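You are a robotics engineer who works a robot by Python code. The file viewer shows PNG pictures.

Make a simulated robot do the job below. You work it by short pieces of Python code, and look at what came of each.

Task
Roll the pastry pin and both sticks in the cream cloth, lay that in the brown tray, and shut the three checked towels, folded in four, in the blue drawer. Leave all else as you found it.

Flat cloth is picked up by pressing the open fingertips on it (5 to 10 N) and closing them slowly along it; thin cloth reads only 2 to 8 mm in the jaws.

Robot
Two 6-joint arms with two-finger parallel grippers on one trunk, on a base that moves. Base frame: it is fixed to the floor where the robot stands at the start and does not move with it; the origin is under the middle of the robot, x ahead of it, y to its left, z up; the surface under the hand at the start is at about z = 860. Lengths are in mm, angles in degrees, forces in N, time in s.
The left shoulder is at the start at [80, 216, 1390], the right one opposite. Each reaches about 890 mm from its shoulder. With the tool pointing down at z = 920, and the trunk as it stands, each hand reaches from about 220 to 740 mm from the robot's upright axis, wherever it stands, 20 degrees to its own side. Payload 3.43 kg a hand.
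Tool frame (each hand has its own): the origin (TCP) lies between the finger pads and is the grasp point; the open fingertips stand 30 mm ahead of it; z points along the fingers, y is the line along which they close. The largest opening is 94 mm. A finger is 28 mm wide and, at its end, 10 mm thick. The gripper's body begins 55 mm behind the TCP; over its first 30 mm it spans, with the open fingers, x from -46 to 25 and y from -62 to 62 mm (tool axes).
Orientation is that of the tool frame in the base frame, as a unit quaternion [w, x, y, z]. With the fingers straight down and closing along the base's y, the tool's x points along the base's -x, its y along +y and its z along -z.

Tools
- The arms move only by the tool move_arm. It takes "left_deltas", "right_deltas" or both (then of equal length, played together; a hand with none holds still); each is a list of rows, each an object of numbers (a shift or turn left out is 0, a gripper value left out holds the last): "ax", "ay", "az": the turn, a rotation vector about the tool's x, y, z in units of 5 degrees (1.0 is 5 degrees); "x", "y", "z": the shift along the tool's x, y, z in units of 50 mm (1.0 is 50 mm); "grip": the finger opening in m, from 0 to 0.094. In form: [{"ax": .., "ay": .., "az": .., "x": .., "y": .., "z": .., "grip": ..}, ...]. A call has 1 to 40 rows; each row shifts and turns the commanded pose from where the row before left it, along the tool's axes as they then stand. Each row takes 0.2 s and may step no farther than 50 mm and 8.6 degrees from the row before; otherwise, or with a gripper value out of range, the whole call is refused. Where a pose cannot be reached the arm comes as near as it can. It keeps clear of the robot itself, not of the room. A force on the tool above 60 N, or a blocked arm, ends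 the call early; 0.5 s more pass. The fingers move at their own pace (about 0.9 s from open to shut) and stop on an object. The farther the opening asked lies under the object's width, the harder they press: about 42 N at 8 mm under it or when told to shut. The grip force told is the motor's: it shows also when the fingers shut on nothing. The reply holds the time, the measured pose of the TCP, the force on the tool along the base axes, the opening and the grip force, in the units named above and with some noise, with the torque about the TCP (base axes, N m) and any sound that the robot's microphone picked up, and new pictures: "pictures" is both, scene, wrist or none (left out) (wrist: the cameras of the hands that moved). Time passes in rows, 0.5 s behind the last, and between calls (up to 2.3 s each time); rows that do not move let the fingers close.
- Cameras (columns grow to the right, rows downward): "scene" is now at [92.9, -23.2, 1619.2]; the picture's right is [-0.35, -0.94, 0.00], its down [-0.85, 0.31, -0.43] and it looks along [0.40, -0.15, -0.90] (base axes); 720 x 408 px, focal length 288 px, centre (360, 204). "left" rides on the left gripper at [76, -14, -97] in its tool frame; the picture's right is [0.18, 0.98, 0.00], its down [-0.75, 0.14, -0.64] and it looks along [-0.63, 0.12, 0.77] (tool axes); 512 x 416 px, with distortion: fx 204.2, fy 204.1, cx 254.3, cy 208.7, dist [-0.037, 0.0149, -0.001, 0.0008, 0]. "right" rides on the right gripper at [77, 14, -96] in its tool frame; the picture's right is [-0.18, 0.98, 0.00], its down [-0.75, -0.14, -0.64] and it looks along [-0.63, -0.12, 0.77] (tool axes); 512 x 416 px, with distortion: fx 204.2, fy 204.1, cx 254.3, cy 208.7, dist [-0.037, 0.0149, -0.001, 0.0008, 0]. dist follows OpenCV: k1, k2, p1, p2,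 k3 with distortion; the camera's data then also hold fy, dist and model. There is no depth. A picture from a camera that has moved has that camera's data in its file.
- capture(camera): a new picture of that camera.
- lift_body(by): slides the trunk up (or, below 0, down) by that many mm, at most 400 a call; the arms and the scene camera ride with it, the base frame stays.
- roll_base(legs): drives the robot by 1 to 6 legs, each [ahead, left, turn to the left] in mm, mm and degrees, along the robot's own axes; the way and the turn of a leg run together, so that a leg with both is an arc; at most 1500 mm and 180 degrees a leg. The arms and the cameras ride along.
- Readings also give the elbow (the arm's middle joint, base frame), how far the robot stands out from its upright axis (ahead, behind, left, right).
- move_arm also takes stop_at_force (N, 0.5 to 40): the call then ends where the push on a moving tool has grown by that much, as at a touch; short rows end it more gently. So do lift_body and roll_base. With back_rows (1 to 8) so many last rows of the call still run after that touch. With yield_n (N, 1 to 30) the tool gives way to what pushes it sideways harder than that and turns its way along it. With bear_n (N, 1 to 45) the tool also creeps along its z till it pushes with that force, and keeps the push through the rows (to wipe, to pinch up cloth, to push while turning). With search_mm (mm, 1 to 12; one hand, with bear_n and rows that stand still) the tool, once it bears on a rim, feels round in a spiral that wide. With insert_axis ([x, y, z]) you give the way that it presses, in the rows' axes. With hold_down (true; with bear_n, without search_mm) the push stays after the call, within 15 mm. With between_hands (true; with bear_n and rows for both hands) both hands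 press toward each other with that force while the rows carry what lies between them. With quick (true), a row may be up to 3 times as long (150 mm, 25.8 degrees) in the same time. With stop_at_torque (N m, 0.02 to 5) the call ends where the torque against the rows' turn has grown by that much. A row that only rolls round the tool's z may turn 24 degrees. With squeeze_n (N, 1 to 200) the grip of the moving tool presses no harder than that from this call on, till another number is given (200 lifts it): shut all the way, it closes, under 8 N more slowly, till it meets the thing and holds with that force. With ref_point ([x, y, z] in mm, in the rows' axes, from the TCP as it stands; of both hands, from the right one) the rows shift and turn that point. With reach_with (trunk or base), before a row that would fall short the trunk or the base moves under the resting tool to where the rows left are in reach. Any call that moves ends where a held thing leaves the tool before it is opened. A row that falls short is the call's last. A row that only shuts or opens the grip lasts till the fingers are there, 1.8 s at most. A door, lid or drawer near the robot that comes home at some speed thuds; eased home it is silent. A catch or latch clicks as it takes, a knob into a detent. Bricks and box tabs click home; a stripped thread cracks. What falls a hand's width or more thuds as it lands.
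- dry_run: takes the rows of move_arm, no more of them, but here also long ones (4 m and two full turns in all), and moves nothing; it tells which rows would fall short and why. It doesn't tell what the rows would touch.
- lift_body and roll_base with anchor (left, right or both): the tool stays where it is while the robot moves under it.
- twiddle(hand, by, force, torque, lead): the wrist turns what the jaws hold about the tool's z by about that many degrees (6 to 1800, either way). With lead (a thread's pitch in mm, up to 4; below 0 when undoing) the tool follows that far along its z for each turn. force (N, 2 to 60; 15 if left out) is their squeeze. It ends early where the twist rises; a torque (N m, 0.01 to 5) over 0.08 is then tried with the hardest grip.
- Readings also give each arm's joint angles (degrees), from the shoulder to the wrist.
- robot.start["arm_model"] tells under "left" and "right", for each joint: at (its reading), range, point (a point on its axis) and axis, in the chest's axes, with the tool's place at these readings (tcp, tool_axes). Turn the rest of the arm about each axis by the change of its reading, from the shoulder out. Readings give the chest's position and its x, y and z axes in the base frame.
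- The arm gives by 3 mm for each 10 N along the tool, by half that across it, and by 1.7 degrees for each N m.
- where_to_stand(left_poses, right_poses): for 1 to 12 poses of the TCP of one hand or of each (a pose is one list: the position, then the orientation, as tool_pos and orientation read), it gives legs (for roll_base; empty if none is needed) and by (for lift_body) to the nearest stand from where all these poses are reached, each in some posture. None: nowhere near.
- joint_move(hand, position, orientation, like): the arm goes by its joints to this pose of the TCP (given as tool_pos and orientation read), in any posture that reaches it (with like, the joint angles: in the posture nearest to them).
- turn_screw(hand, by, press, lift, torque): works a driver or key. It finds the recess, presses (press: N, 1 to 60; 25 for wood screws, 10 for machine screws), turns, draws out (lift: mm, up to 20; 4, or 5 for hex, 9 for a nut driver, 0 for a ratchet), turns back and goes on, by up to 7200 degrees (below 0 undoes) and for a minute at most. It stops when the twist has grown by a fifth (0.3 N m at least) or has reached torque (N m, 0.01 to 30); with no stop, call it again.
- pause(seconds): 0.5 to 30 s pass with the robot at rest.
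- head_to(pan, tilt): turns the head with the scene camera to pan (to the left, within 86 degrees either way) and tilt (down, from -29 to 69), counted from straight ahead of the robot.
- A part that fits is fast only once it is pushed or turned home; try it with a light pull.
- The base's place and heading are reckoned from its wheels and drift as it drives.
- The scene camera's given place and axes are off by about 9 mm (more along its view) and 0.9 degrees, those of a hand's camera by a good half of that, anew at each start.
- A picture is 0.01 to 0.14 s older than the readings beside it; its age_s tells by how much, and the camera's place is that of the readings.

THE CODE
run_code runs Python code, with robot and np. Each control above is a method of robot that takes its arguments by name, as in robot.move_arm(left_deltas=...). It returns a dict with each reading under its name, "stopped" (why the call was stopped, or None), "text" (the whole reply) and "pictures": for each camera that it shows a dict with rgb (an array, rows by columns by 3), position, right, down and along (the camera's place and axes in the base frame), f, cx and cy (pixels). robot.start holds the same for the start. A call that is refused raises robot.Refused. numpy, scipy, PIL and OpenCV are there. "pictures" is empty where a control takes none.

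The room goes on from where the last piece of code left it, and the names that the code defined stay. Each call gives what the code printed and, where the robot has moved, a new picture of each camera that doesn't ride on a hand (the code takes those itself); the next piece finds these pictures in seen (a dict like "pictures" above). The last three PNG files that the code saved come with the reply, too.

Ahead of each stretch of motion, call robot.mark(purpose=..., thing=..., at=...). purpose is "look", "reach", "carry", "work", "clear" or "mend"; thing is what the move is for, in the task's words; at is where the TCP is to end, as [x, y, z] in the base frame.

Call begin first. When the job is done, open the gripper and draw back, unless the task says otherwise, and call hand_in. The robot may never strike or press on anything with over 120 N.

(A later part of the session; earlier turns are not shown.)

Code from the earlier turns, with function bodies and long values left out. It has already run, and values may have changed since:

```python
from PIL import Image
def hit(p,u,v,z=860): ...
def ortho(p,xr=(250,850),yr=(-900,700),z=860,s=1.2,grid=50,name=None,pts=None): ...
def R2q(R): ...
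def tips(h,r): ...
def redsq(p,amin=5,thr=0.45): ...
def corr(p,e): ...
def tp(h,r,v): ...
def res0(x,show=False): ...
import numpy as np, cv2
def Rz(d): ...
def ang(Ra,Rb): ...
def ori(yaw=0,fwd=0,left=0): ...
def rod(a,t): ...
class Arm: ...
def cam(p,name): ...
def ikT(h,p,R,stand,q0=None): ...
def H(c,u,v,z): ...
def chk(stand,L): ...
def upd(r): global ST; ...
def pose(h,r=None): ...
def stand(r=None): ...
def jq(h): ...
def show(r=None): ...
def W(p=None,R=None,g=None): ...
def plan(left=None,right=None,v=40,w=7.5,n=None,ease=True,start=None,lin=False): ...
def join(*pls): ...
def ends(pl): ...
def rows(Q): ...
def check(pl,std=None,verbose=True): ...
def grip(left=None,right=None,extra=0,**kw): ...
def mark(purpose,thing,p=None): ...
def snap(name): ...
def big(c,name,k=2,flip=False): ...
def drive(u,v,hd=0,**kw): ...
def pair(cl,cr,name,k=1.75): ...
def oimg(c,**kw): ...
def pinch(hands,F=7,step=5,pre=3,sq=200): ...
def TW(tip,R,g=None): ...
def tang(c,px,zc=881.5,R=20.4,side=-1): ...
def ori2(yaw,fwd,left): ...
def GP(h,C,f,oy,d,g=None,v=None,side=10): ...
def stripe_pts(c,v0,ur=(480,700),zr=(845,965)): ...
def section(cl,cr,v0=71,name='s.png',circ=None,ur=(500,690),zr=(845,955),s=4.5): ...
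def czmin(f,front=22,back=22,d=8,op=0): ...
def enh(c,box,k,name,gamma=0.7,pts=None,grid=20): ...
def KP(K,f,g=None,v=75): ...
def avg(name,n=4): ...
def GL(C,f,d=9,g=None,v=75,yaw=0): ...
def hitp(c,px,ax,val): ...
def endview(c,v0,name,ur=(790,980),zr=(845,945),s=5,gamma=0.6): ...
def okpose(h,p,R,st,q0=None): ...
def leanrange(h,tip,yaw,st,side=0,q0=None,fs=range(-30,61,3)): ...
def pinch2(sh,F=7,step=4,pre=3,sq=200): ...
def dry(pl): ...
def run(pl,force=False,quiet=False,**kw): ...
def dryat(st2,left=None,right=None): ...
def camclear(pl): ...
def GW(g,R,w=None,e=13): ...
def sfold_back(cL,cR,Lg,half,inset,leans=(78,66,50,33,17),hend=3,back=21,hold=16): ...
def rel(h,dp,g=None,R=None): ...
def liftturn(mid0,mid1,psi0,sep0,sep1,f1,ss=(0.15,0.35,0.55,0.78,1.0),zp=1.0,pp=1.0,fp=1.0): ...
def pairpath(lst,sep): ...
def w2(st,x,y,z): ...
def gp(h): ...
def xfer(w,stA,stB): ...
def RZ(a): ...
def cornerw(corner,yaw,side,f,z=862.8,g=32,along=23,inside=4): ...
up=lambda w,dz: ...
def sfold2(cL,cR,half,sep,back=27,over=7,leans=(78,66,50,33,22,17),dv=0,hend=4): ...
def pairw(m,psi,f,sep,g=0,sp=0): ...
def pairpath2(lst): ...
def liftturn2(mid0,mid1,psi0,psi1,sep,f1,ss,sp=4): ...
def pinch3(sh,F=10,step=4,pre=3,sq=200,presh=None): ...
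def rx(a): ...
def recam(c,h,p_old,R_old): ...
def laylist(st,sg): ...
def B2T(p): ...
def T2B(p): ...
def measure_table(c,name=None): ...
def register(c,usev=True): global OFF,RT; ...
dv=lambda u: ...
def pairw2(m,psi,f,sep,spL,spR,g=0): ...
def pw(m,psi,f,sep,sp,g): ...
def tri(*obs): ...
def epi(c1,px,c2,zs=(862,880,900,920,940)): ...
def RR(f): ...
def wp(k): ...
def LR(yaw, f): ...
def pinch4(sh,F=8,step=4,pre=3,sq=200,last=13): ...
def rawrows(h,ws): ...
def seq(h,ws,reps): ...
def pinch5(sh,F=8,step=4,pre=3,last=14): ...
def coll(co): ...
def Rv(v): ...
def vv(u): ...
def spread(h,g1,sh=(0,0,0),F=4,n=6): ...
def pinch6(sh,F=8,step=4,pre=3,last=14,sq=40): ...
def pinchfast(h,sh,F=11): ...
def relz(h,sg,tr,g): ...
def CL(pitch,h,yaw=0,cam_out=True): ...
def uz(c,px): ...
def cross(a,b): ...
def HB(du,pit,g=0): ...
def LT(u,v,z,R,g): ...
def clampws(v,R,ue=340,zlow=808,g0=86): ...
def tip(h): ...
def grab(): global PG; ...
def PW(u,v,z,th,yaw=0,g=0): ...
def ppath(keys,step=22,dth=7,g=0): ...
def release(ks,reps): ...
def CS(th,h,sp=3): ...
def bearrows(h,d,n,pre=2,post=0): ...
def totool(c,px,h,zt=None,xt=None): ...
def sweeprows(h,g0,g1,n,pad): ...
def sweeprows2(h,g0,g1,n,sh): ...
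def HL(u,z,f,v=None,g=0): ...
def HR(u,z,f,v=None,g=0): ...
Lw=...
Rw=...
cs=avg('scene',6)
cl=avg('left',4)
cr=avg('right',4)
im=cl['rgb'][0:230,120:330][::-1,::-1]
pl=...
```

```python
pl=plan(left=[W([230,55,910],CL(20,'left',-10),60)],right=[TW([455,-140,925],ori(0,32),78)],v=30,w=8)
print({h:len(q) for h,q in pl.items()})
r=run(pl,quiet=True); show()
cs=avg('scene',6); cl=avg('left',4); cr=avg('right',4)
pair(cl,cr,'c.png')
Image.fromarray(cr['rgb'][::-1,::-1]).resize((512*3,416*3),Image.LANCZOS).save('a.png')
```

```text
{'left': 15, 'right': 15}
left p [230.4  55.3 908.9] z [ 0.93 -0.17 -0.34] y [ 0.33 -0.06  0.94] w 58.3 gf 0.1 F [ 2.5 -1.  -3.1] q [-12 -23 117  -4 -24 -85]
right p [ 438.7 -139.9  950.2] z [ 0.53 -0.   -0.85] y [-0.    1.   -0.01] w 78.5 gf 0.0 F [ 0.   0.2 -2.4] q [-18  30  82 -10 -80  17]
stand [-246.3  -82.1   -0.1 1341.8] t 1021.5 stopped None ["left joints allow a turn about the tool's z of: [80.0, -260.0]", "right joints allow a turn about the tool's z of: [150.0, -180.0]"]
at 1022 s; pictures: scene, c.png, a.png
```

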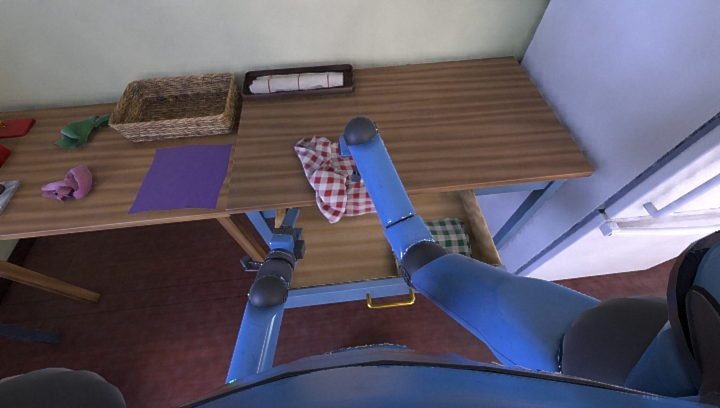

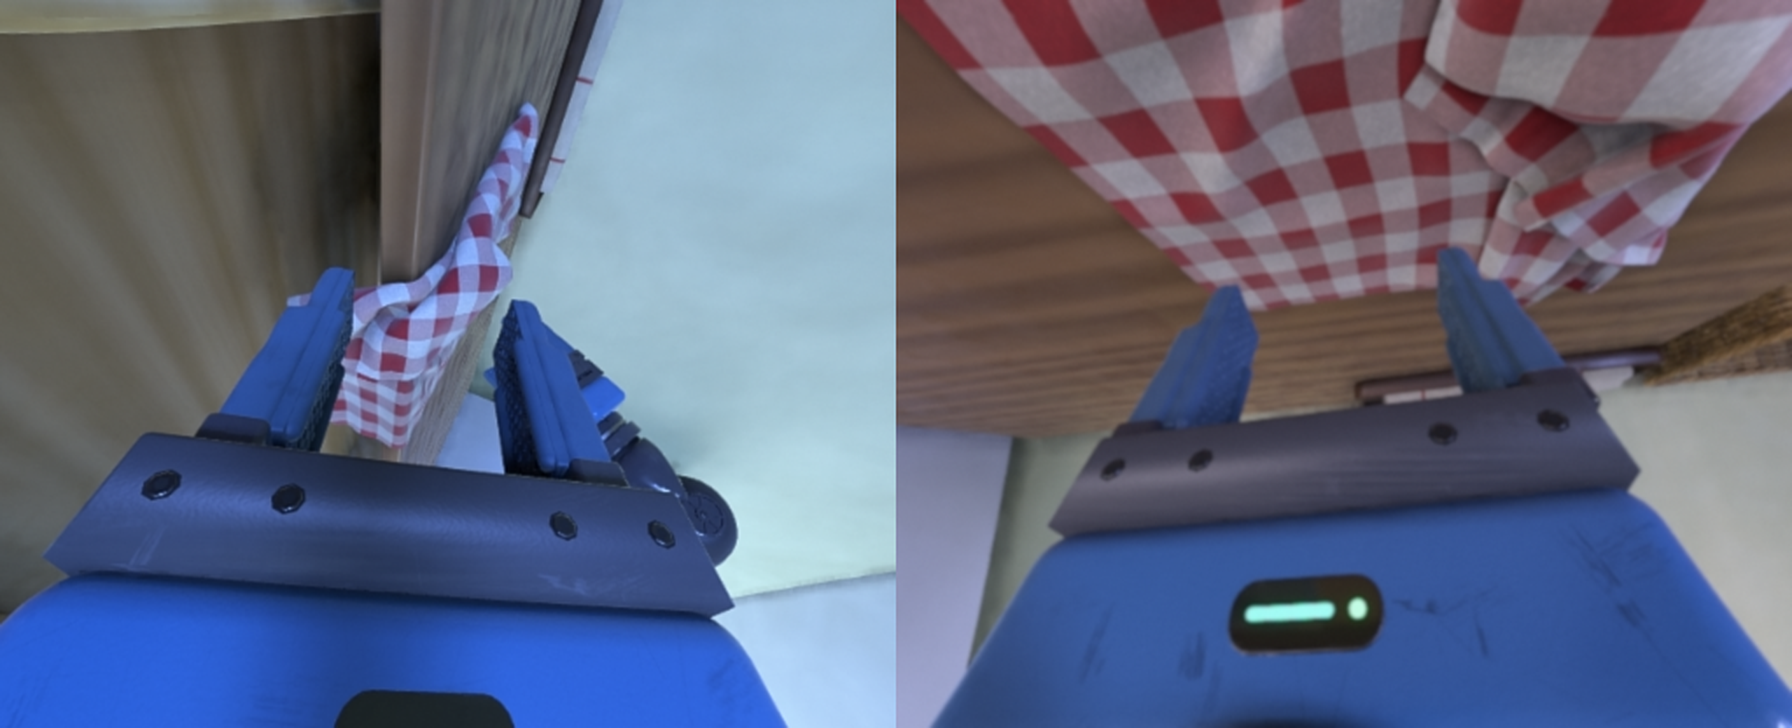

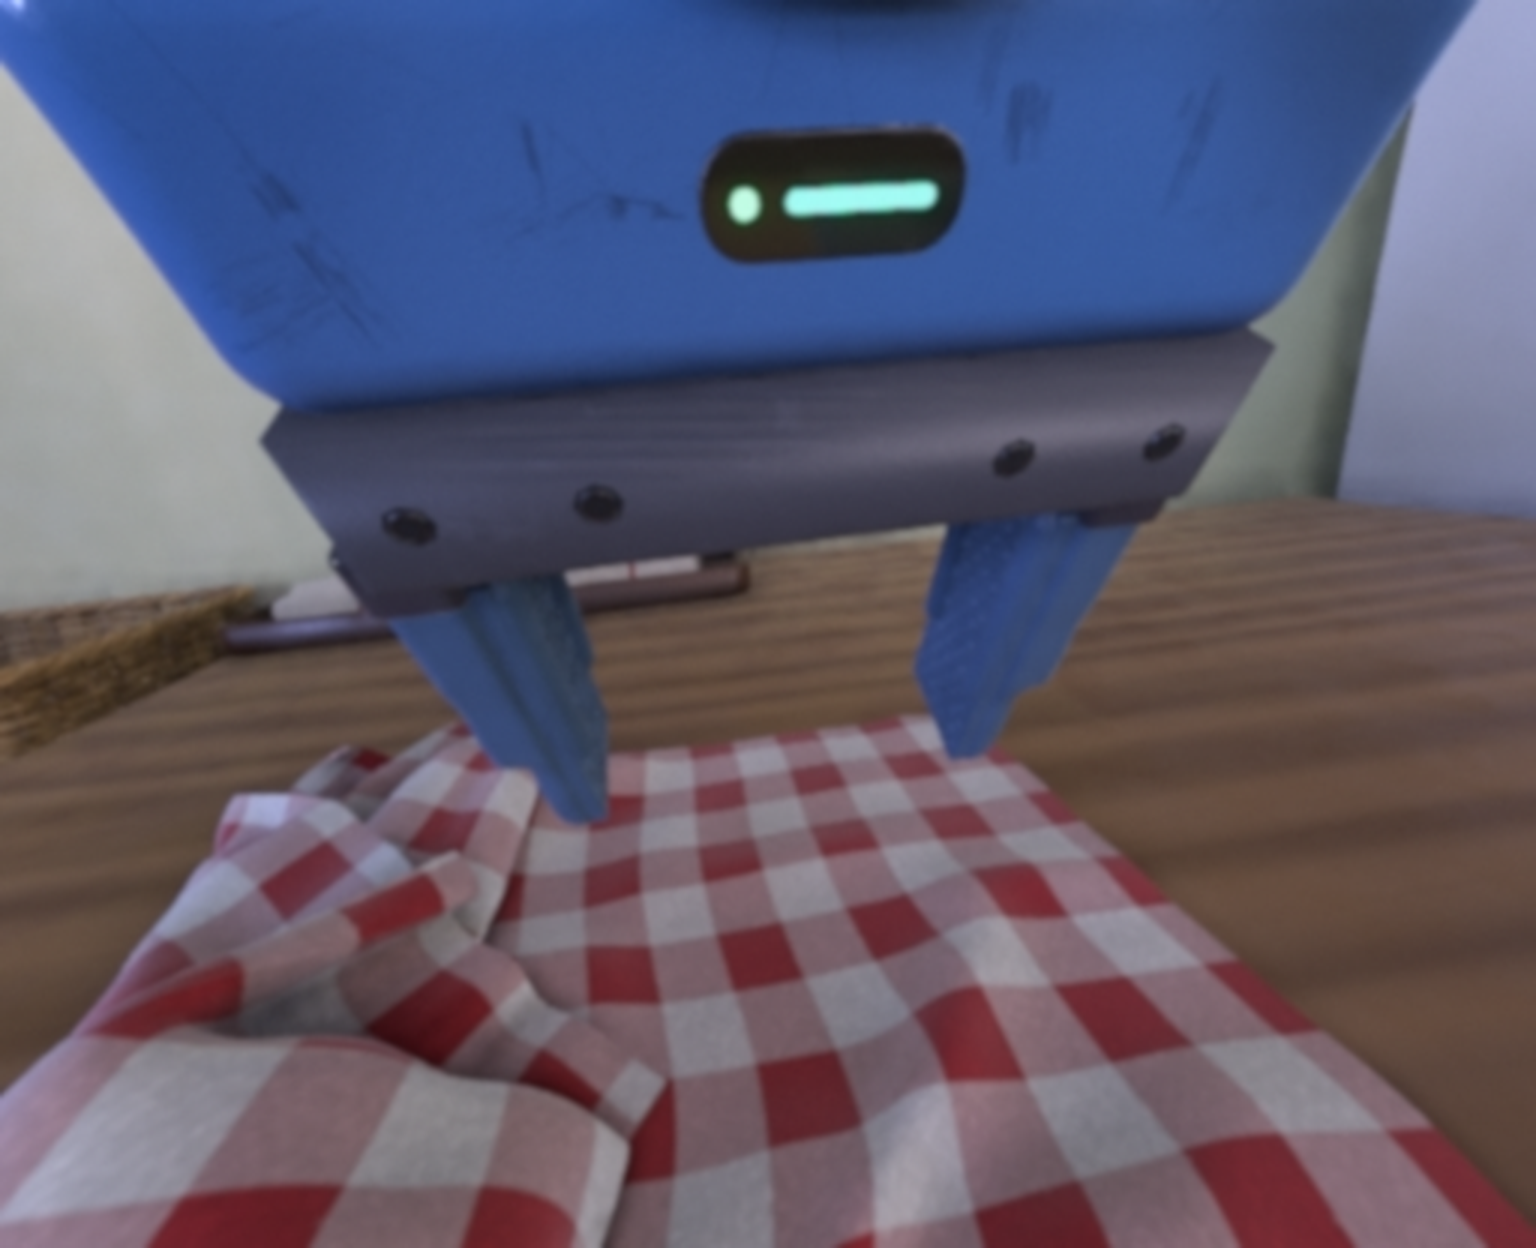

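```python
for z in (862,866,870,875): print(z,hit(cr,289.3,57.5,z).round(1))
_=ortho(cr,(360,580),(-260,40),z=865,s=4.5,grid=20,name='a.png')
_=ortho(cs,(260,620),(-260,80),z=865,s=3.5,grid=20,name='b.png')
_=enh(cl,(150,50,330,270),5,'c.png',0.7,grid=20)
```

```text
862 [ 425. -106.  862.]
866 [ 422.  -106.6  866. ]
870 [ 419.  -107.2  870. ]
875 [ 415.3 -108.   875. ]
at 1022 s; pictures: a.png, b.png, c.png
```

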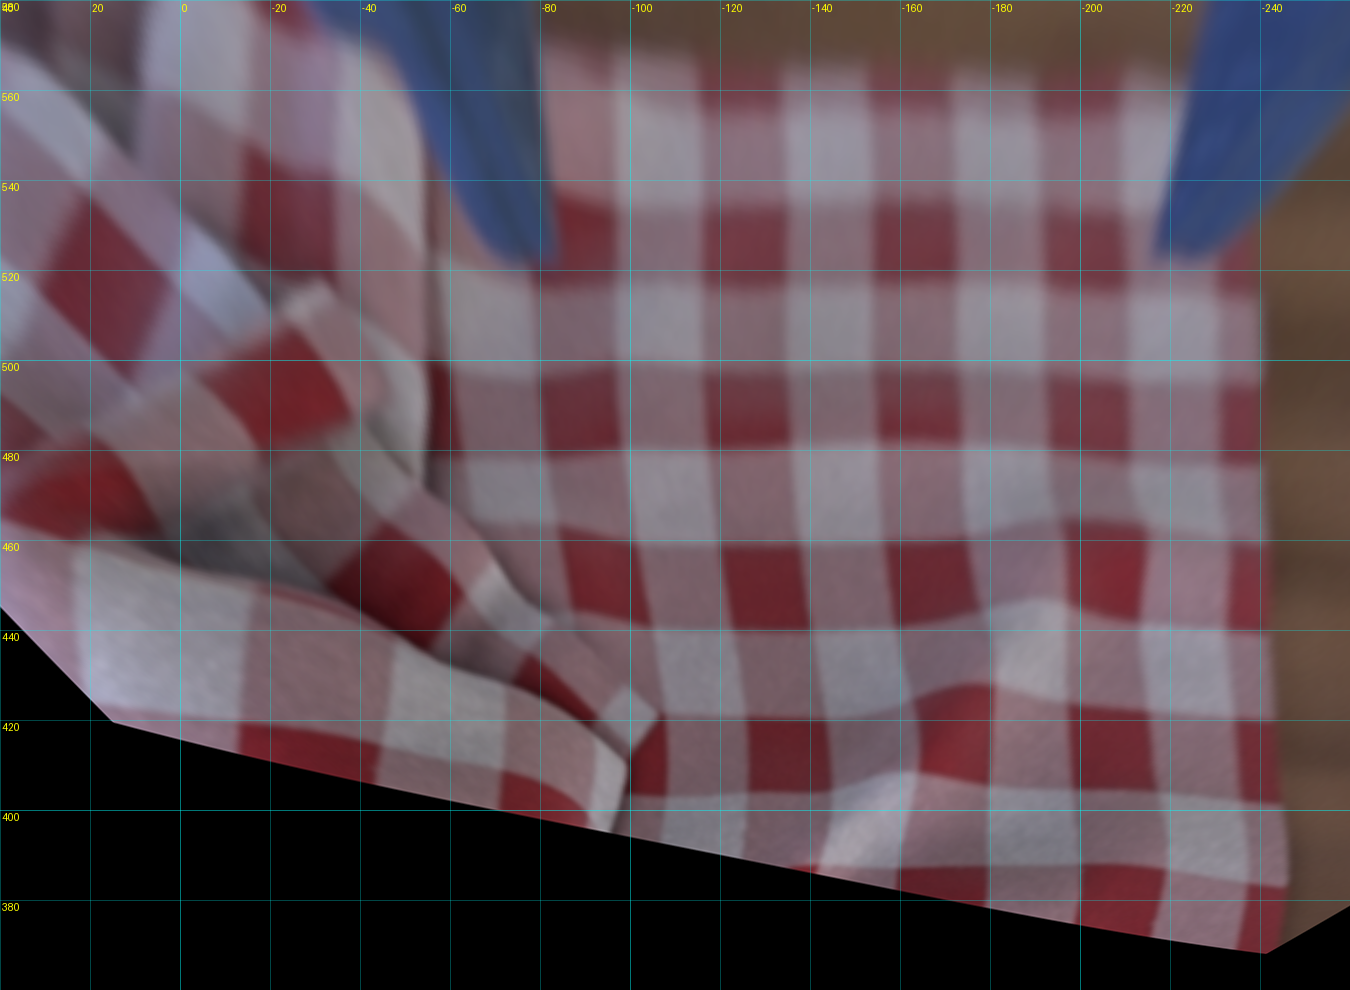

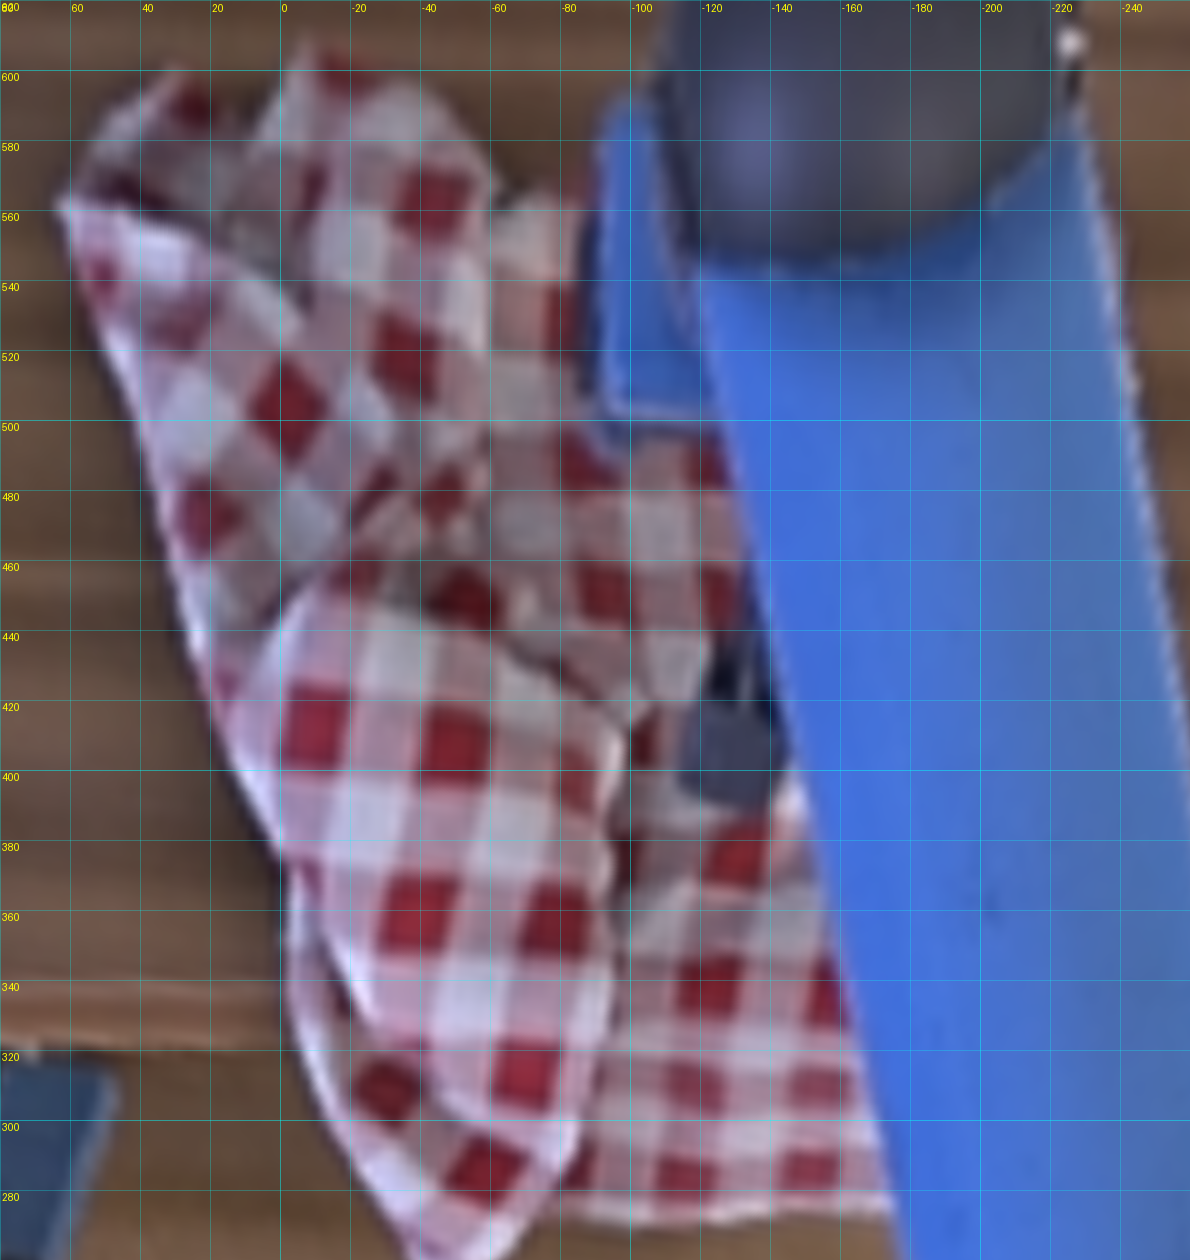

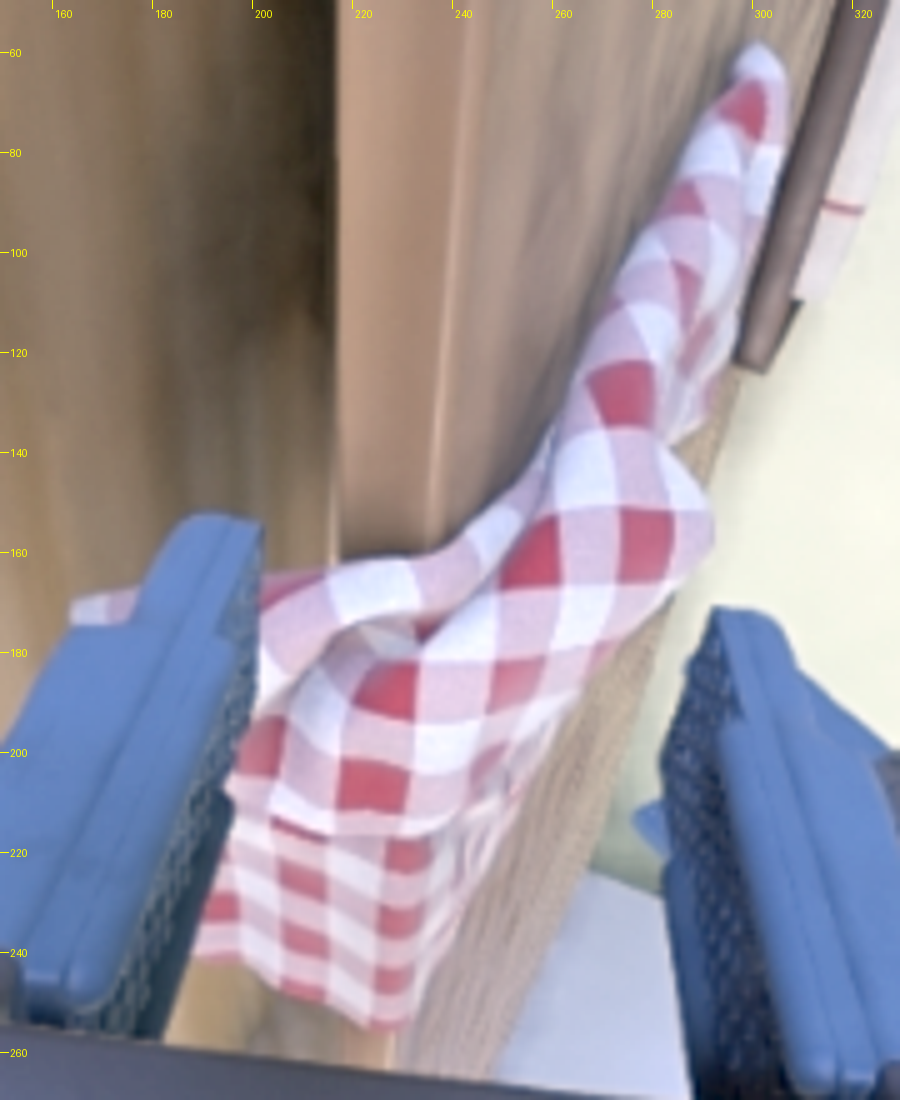

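```python
mark('work','red checked towel',[550,-190,894])
R_=ori(0,32)
r=run({'right':seq('right',[TW([488,-140,895],R_,78),TW([500,-140,876],R_,78)],[3,3])},quiet=True)
r=run({'right':seq('right',[TW([500,-140,864],R_,78)],[6])},quiet=True,stop_at_force=5); show(); print(tip('right'))
```

```text
left p [230.3  55.3 909. ] z [ 0.93 -0.17 -0.34] y [ 0.33 -0.06  0.94] w 58.3 gf 0.1 F [ 2.4 -0.8 -3.1] q [-12 -23 117  -4 -24 -85]
right p [ 483.5 -140.   894.1] z [ 0.53  0.   -0.85] y [-0.  1.  0.] w 78.5 gf 0.0 F [ 1.5  0.  -3.3] q [-16  36  60  -9 -65  18]
stand [-246.5  -82.    -0.1 1341.8] t 1024.9 stopped stopped in row 6 (right hand): the force on the tool changed by as much as was asked; the commanded pose now lies on the row's line, as far along as the tool got ["right joints allow a turn about the tool's z of: [150.0, -190.0]", "stopped in row 6 (right hand): the force on the tool changed by as much as was asked; the commanded pose now lies on the row's line, as far along as the tool got"]
left p [230.3  55.3 909. ] z [ 0.93 -0.17 -0.34] y [ 0.33 -0.06  0.94] w 58.3 gf 0.1 F [ 2.4 -0.8 -3.1] q [-12 -23 117  -4 -24 -85]
right p [ 483.5 -140.   894.1] z [ 0.53  0.   -0.85] y [-0.  1.  0.] w 78.5 gf 0.0 F [ 1.5  0.  -3.3] q [-16  36  60  -9 -65  18]
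stand [-246.5  -82.    -0.1 1341.8] t 1024.9 stopped stopped in row 6 (right hand): the force on the tool changed by as much as was asked; the commanded pose now lies on the row's line, as far along as the tool got ["right joints allow a turn about the tool's z of: [150.0, -190.0]", "stopped in row 6 (right hand): the force on the tool changed by as much as was asked; the commanded pose now lies on the row's line, as far along as the tool got"]
[ 499.36701754 -139.86534331  868.62235386]
at 1025 s; pictures: scene
```

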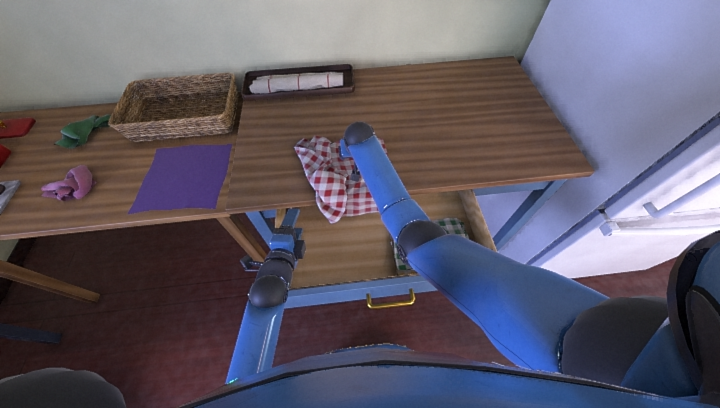

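```python
r=upd(robot.move_arm(right_deltas=bearrows('right',[68,-50,0],12,pre=3),bear_n=6)); show(); print(tip('right'))
cs=avg('scene',6); cl=avg('left',4); cr=avg('right',4)
pair(cl,cr,'c.png')
_=ortho(cs,(250,720),(-380,100),z=862,s=2.4,grid=50,name='b.png')
```

```text
left p [230.1  55.3 909.1] z [ 0.93 -0.17 -0.34] y [ 0.33 -0.06  0.94] w 58.3 gf 0.2 F [ 2.5 -1.1 -2.9] q [-12 -23 117  -4 -24 -85]
right p [ 551.7 -189.4  894. ] z [ 0.53  0.   -0.85] y [-0.  1.  0.] w 78.5 gf 0.2 F [ 0.2  2.7 -1. ] q [-10  53  28  -7 -50  13]
stand [-246.9  -81.9   -0.1 1341.8] t 1028.3 stopped None ["right joints allow a turn about the tool's z of: [160.0, -180.0]"]
[ 567.61744197 -189.34918863  868.5615289 ]
at 1029 s; pictures: scene, c.png, b.png
```

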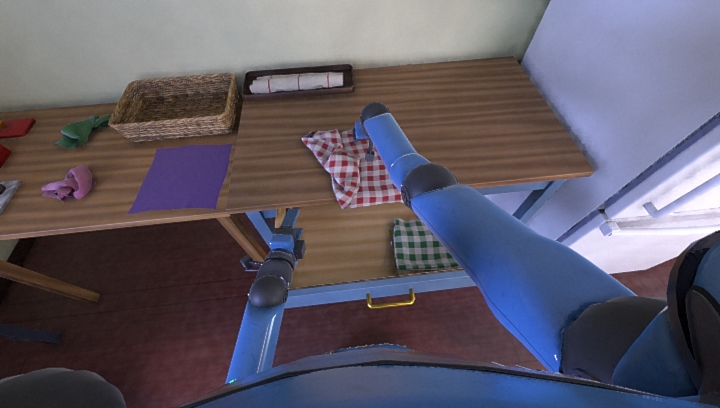

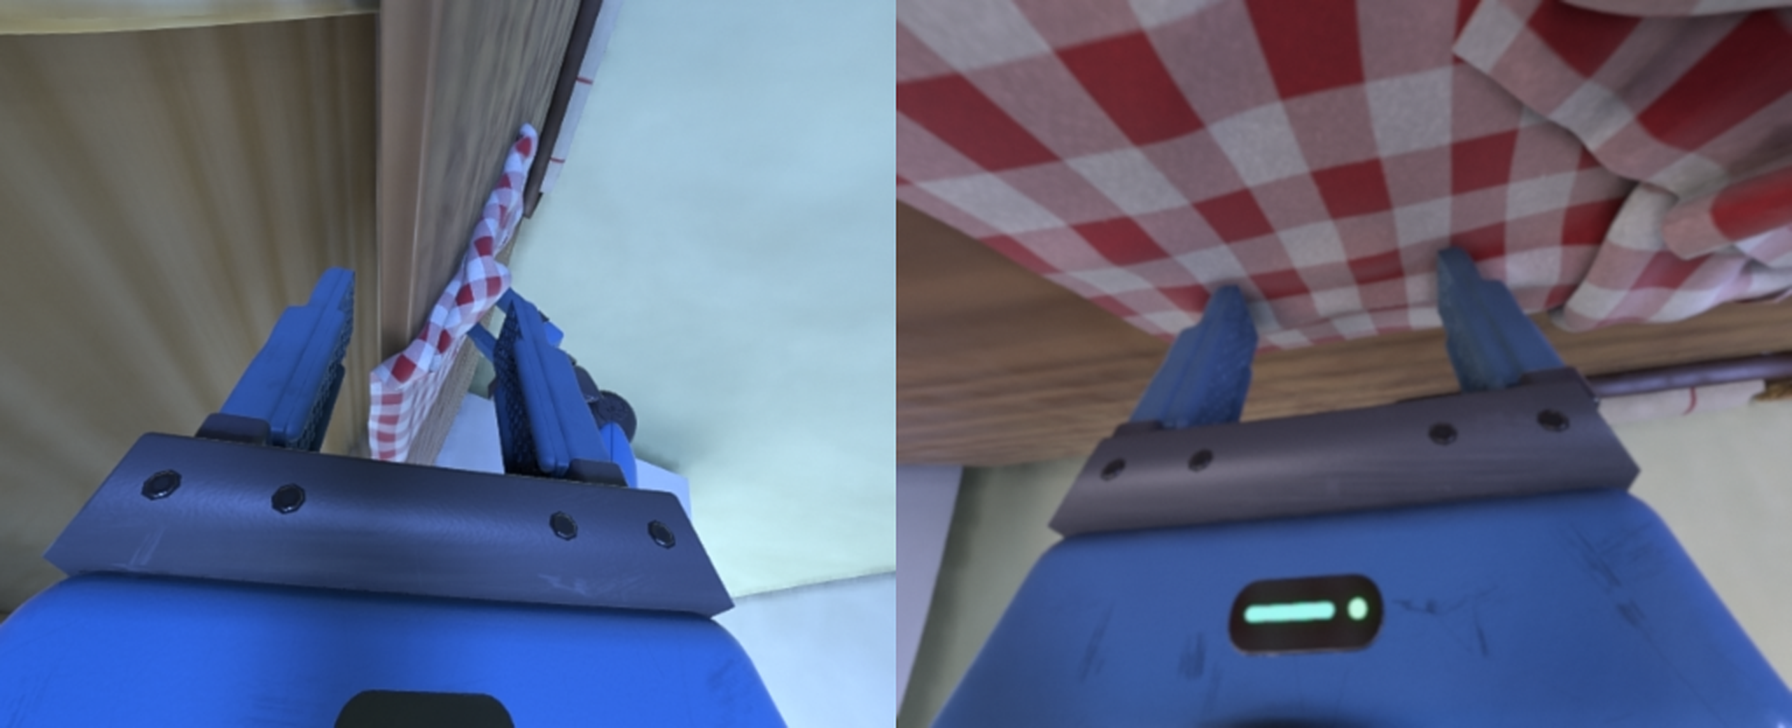

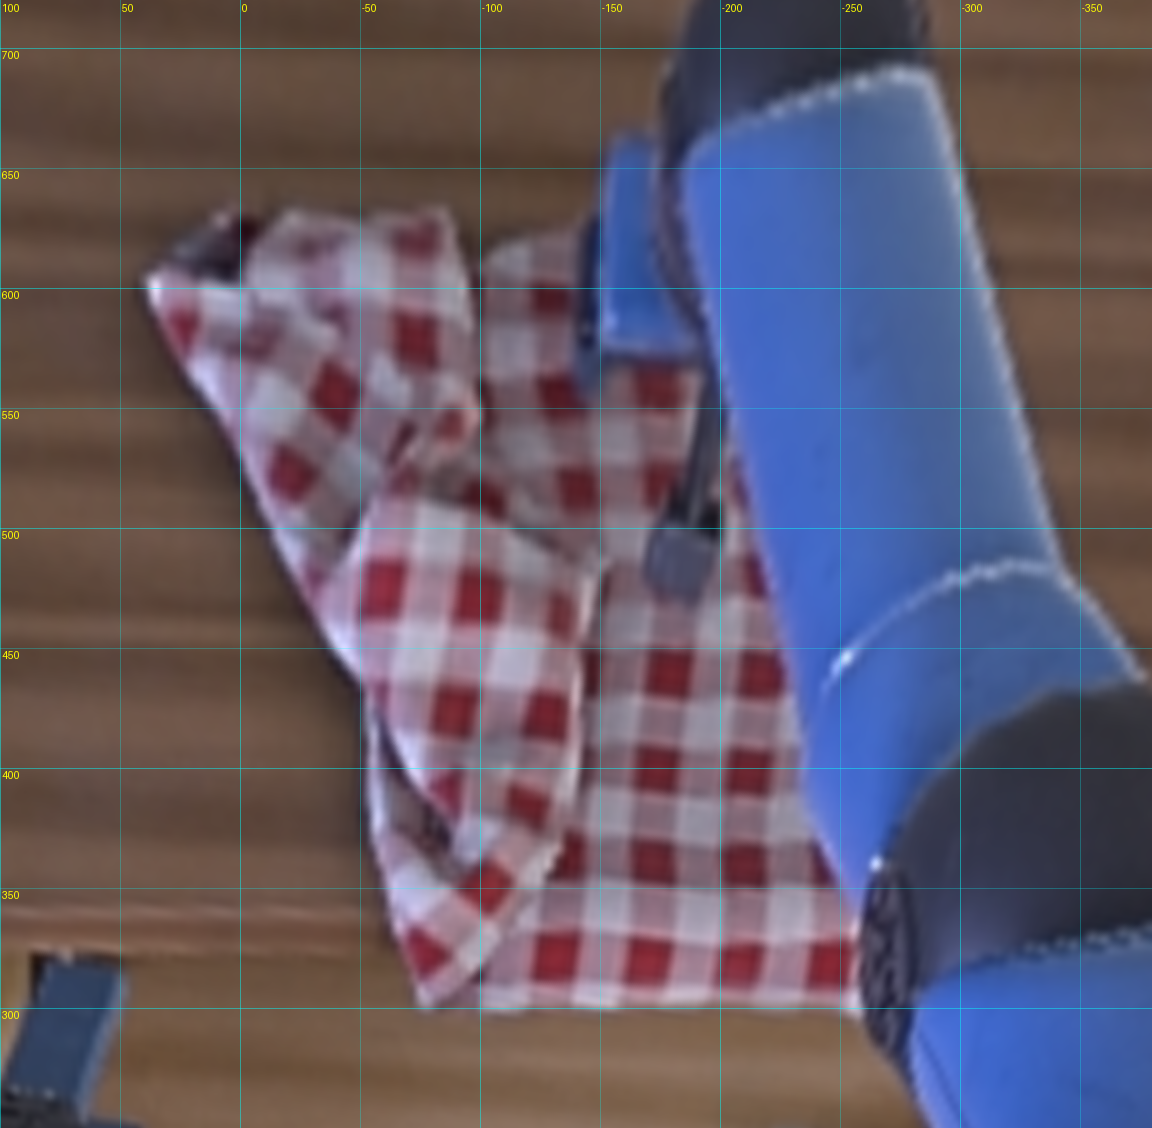

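```python
crA=cr; csA=cs
print(hit(cr,319.4,26.9,865).round(1))
mark('reach','red checked towel',[478,-140,895])
Rp=ori(62,22); print(Rp.round(2))
pl=plan(right=[TW([556,-188,900],ori(8,31),70),TW([480,-140,915],Rp,46)],v=25,w=8)
r=run(pl,quiet=True)
cs=avg('scene',6); cl=avg('left',4); cr=avg('right',4)
Image.fromarray(cr['rgb'][::-1,::-1]).resize((512*3,416*3),Image.LANCZOS).save('a.png')
_=ortho(cr,(400,580),(-220,-20),z=866,s=6,grid=10,name='b.png')
```

```text
[ 485.8 -154.4  865. ]
[[-0.44 -0.82  0.37]
 [-0.88  0.47  0.  ]
 [-0.18 -0.33 -0.93]]
at 1031 s; pictures: scene, a.png, b.png
```

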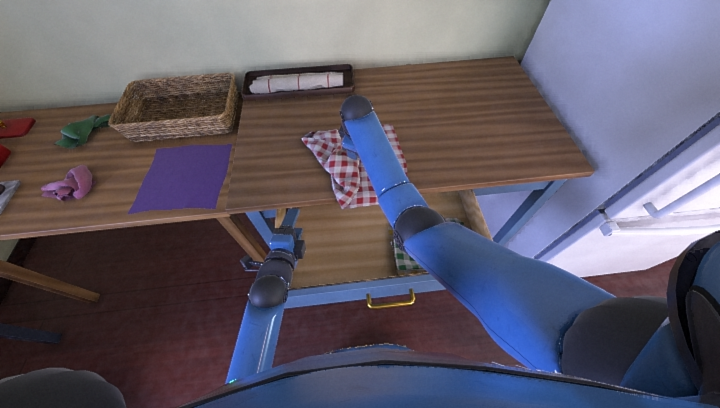

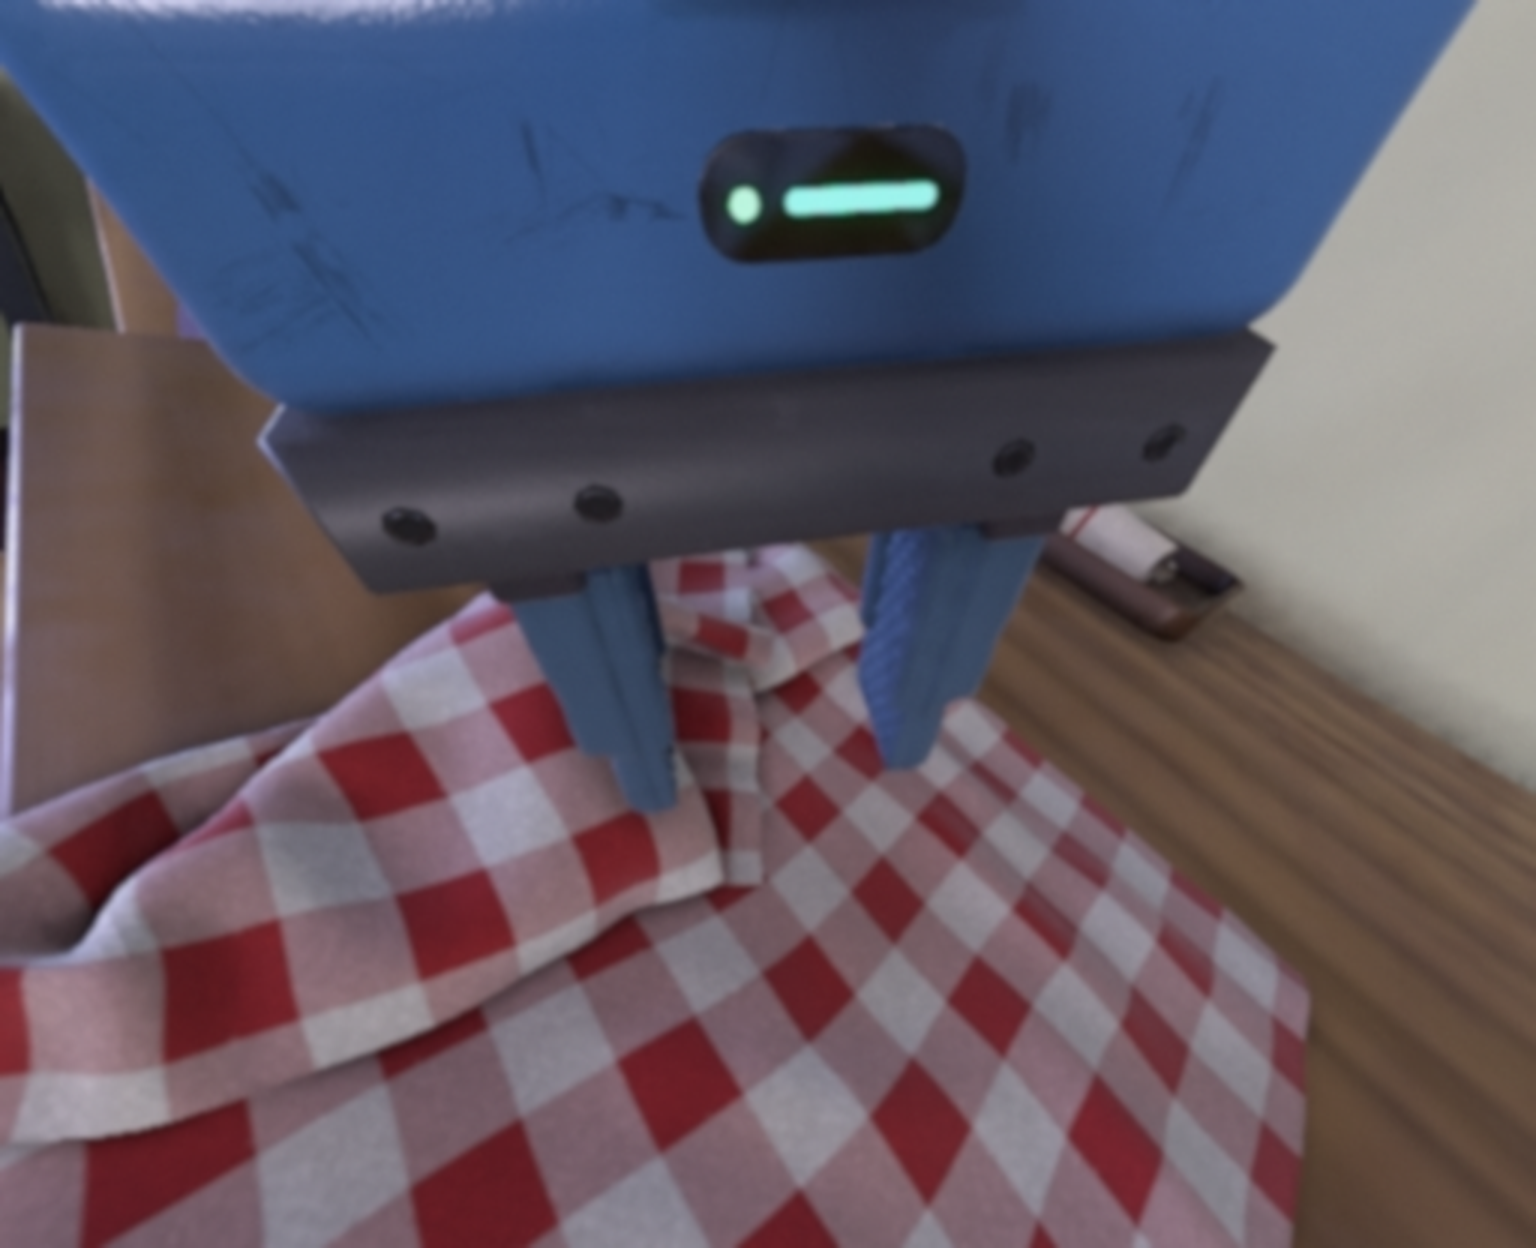

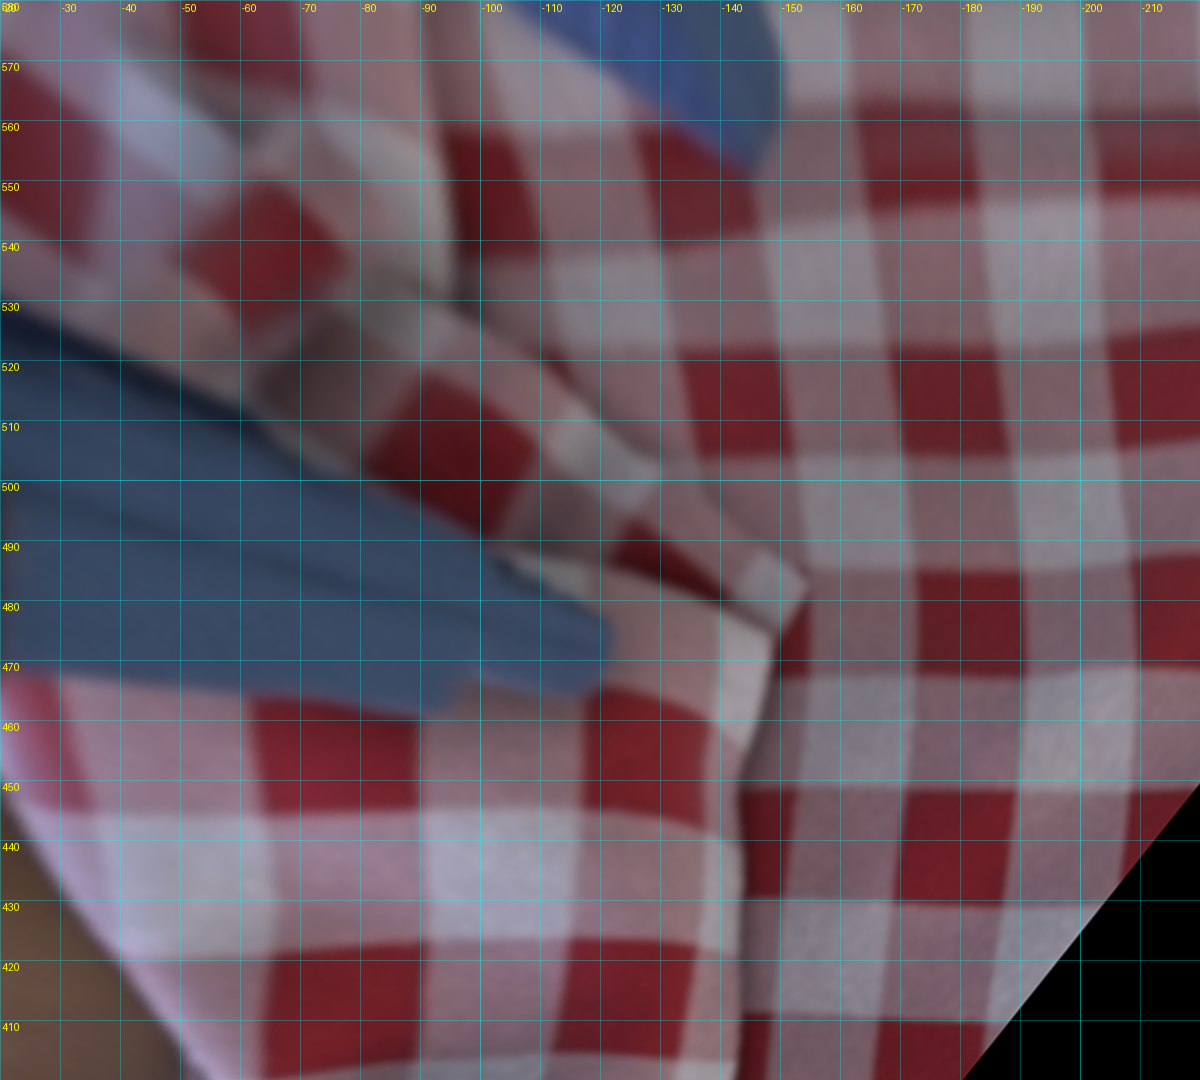

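```python
crB=cr
_=enh(cr,(240,90,350,190),10,'a.png',0.8,grid=10)
_=enh(crA,(300,0,440,130),8,'b.png',0.8,grid=10)
_=enh(csA,(325,140,375,200),18,'c.png',0.8,grid=5)
print(crA['position'],cr['position'])
```

```text
[ 437.61369285 -176.39007673  941.10825997] [ 388.47213263 -195.88127256 1017.38345558]
at 1031 s; pictures: a.png, b.png, c.png
```

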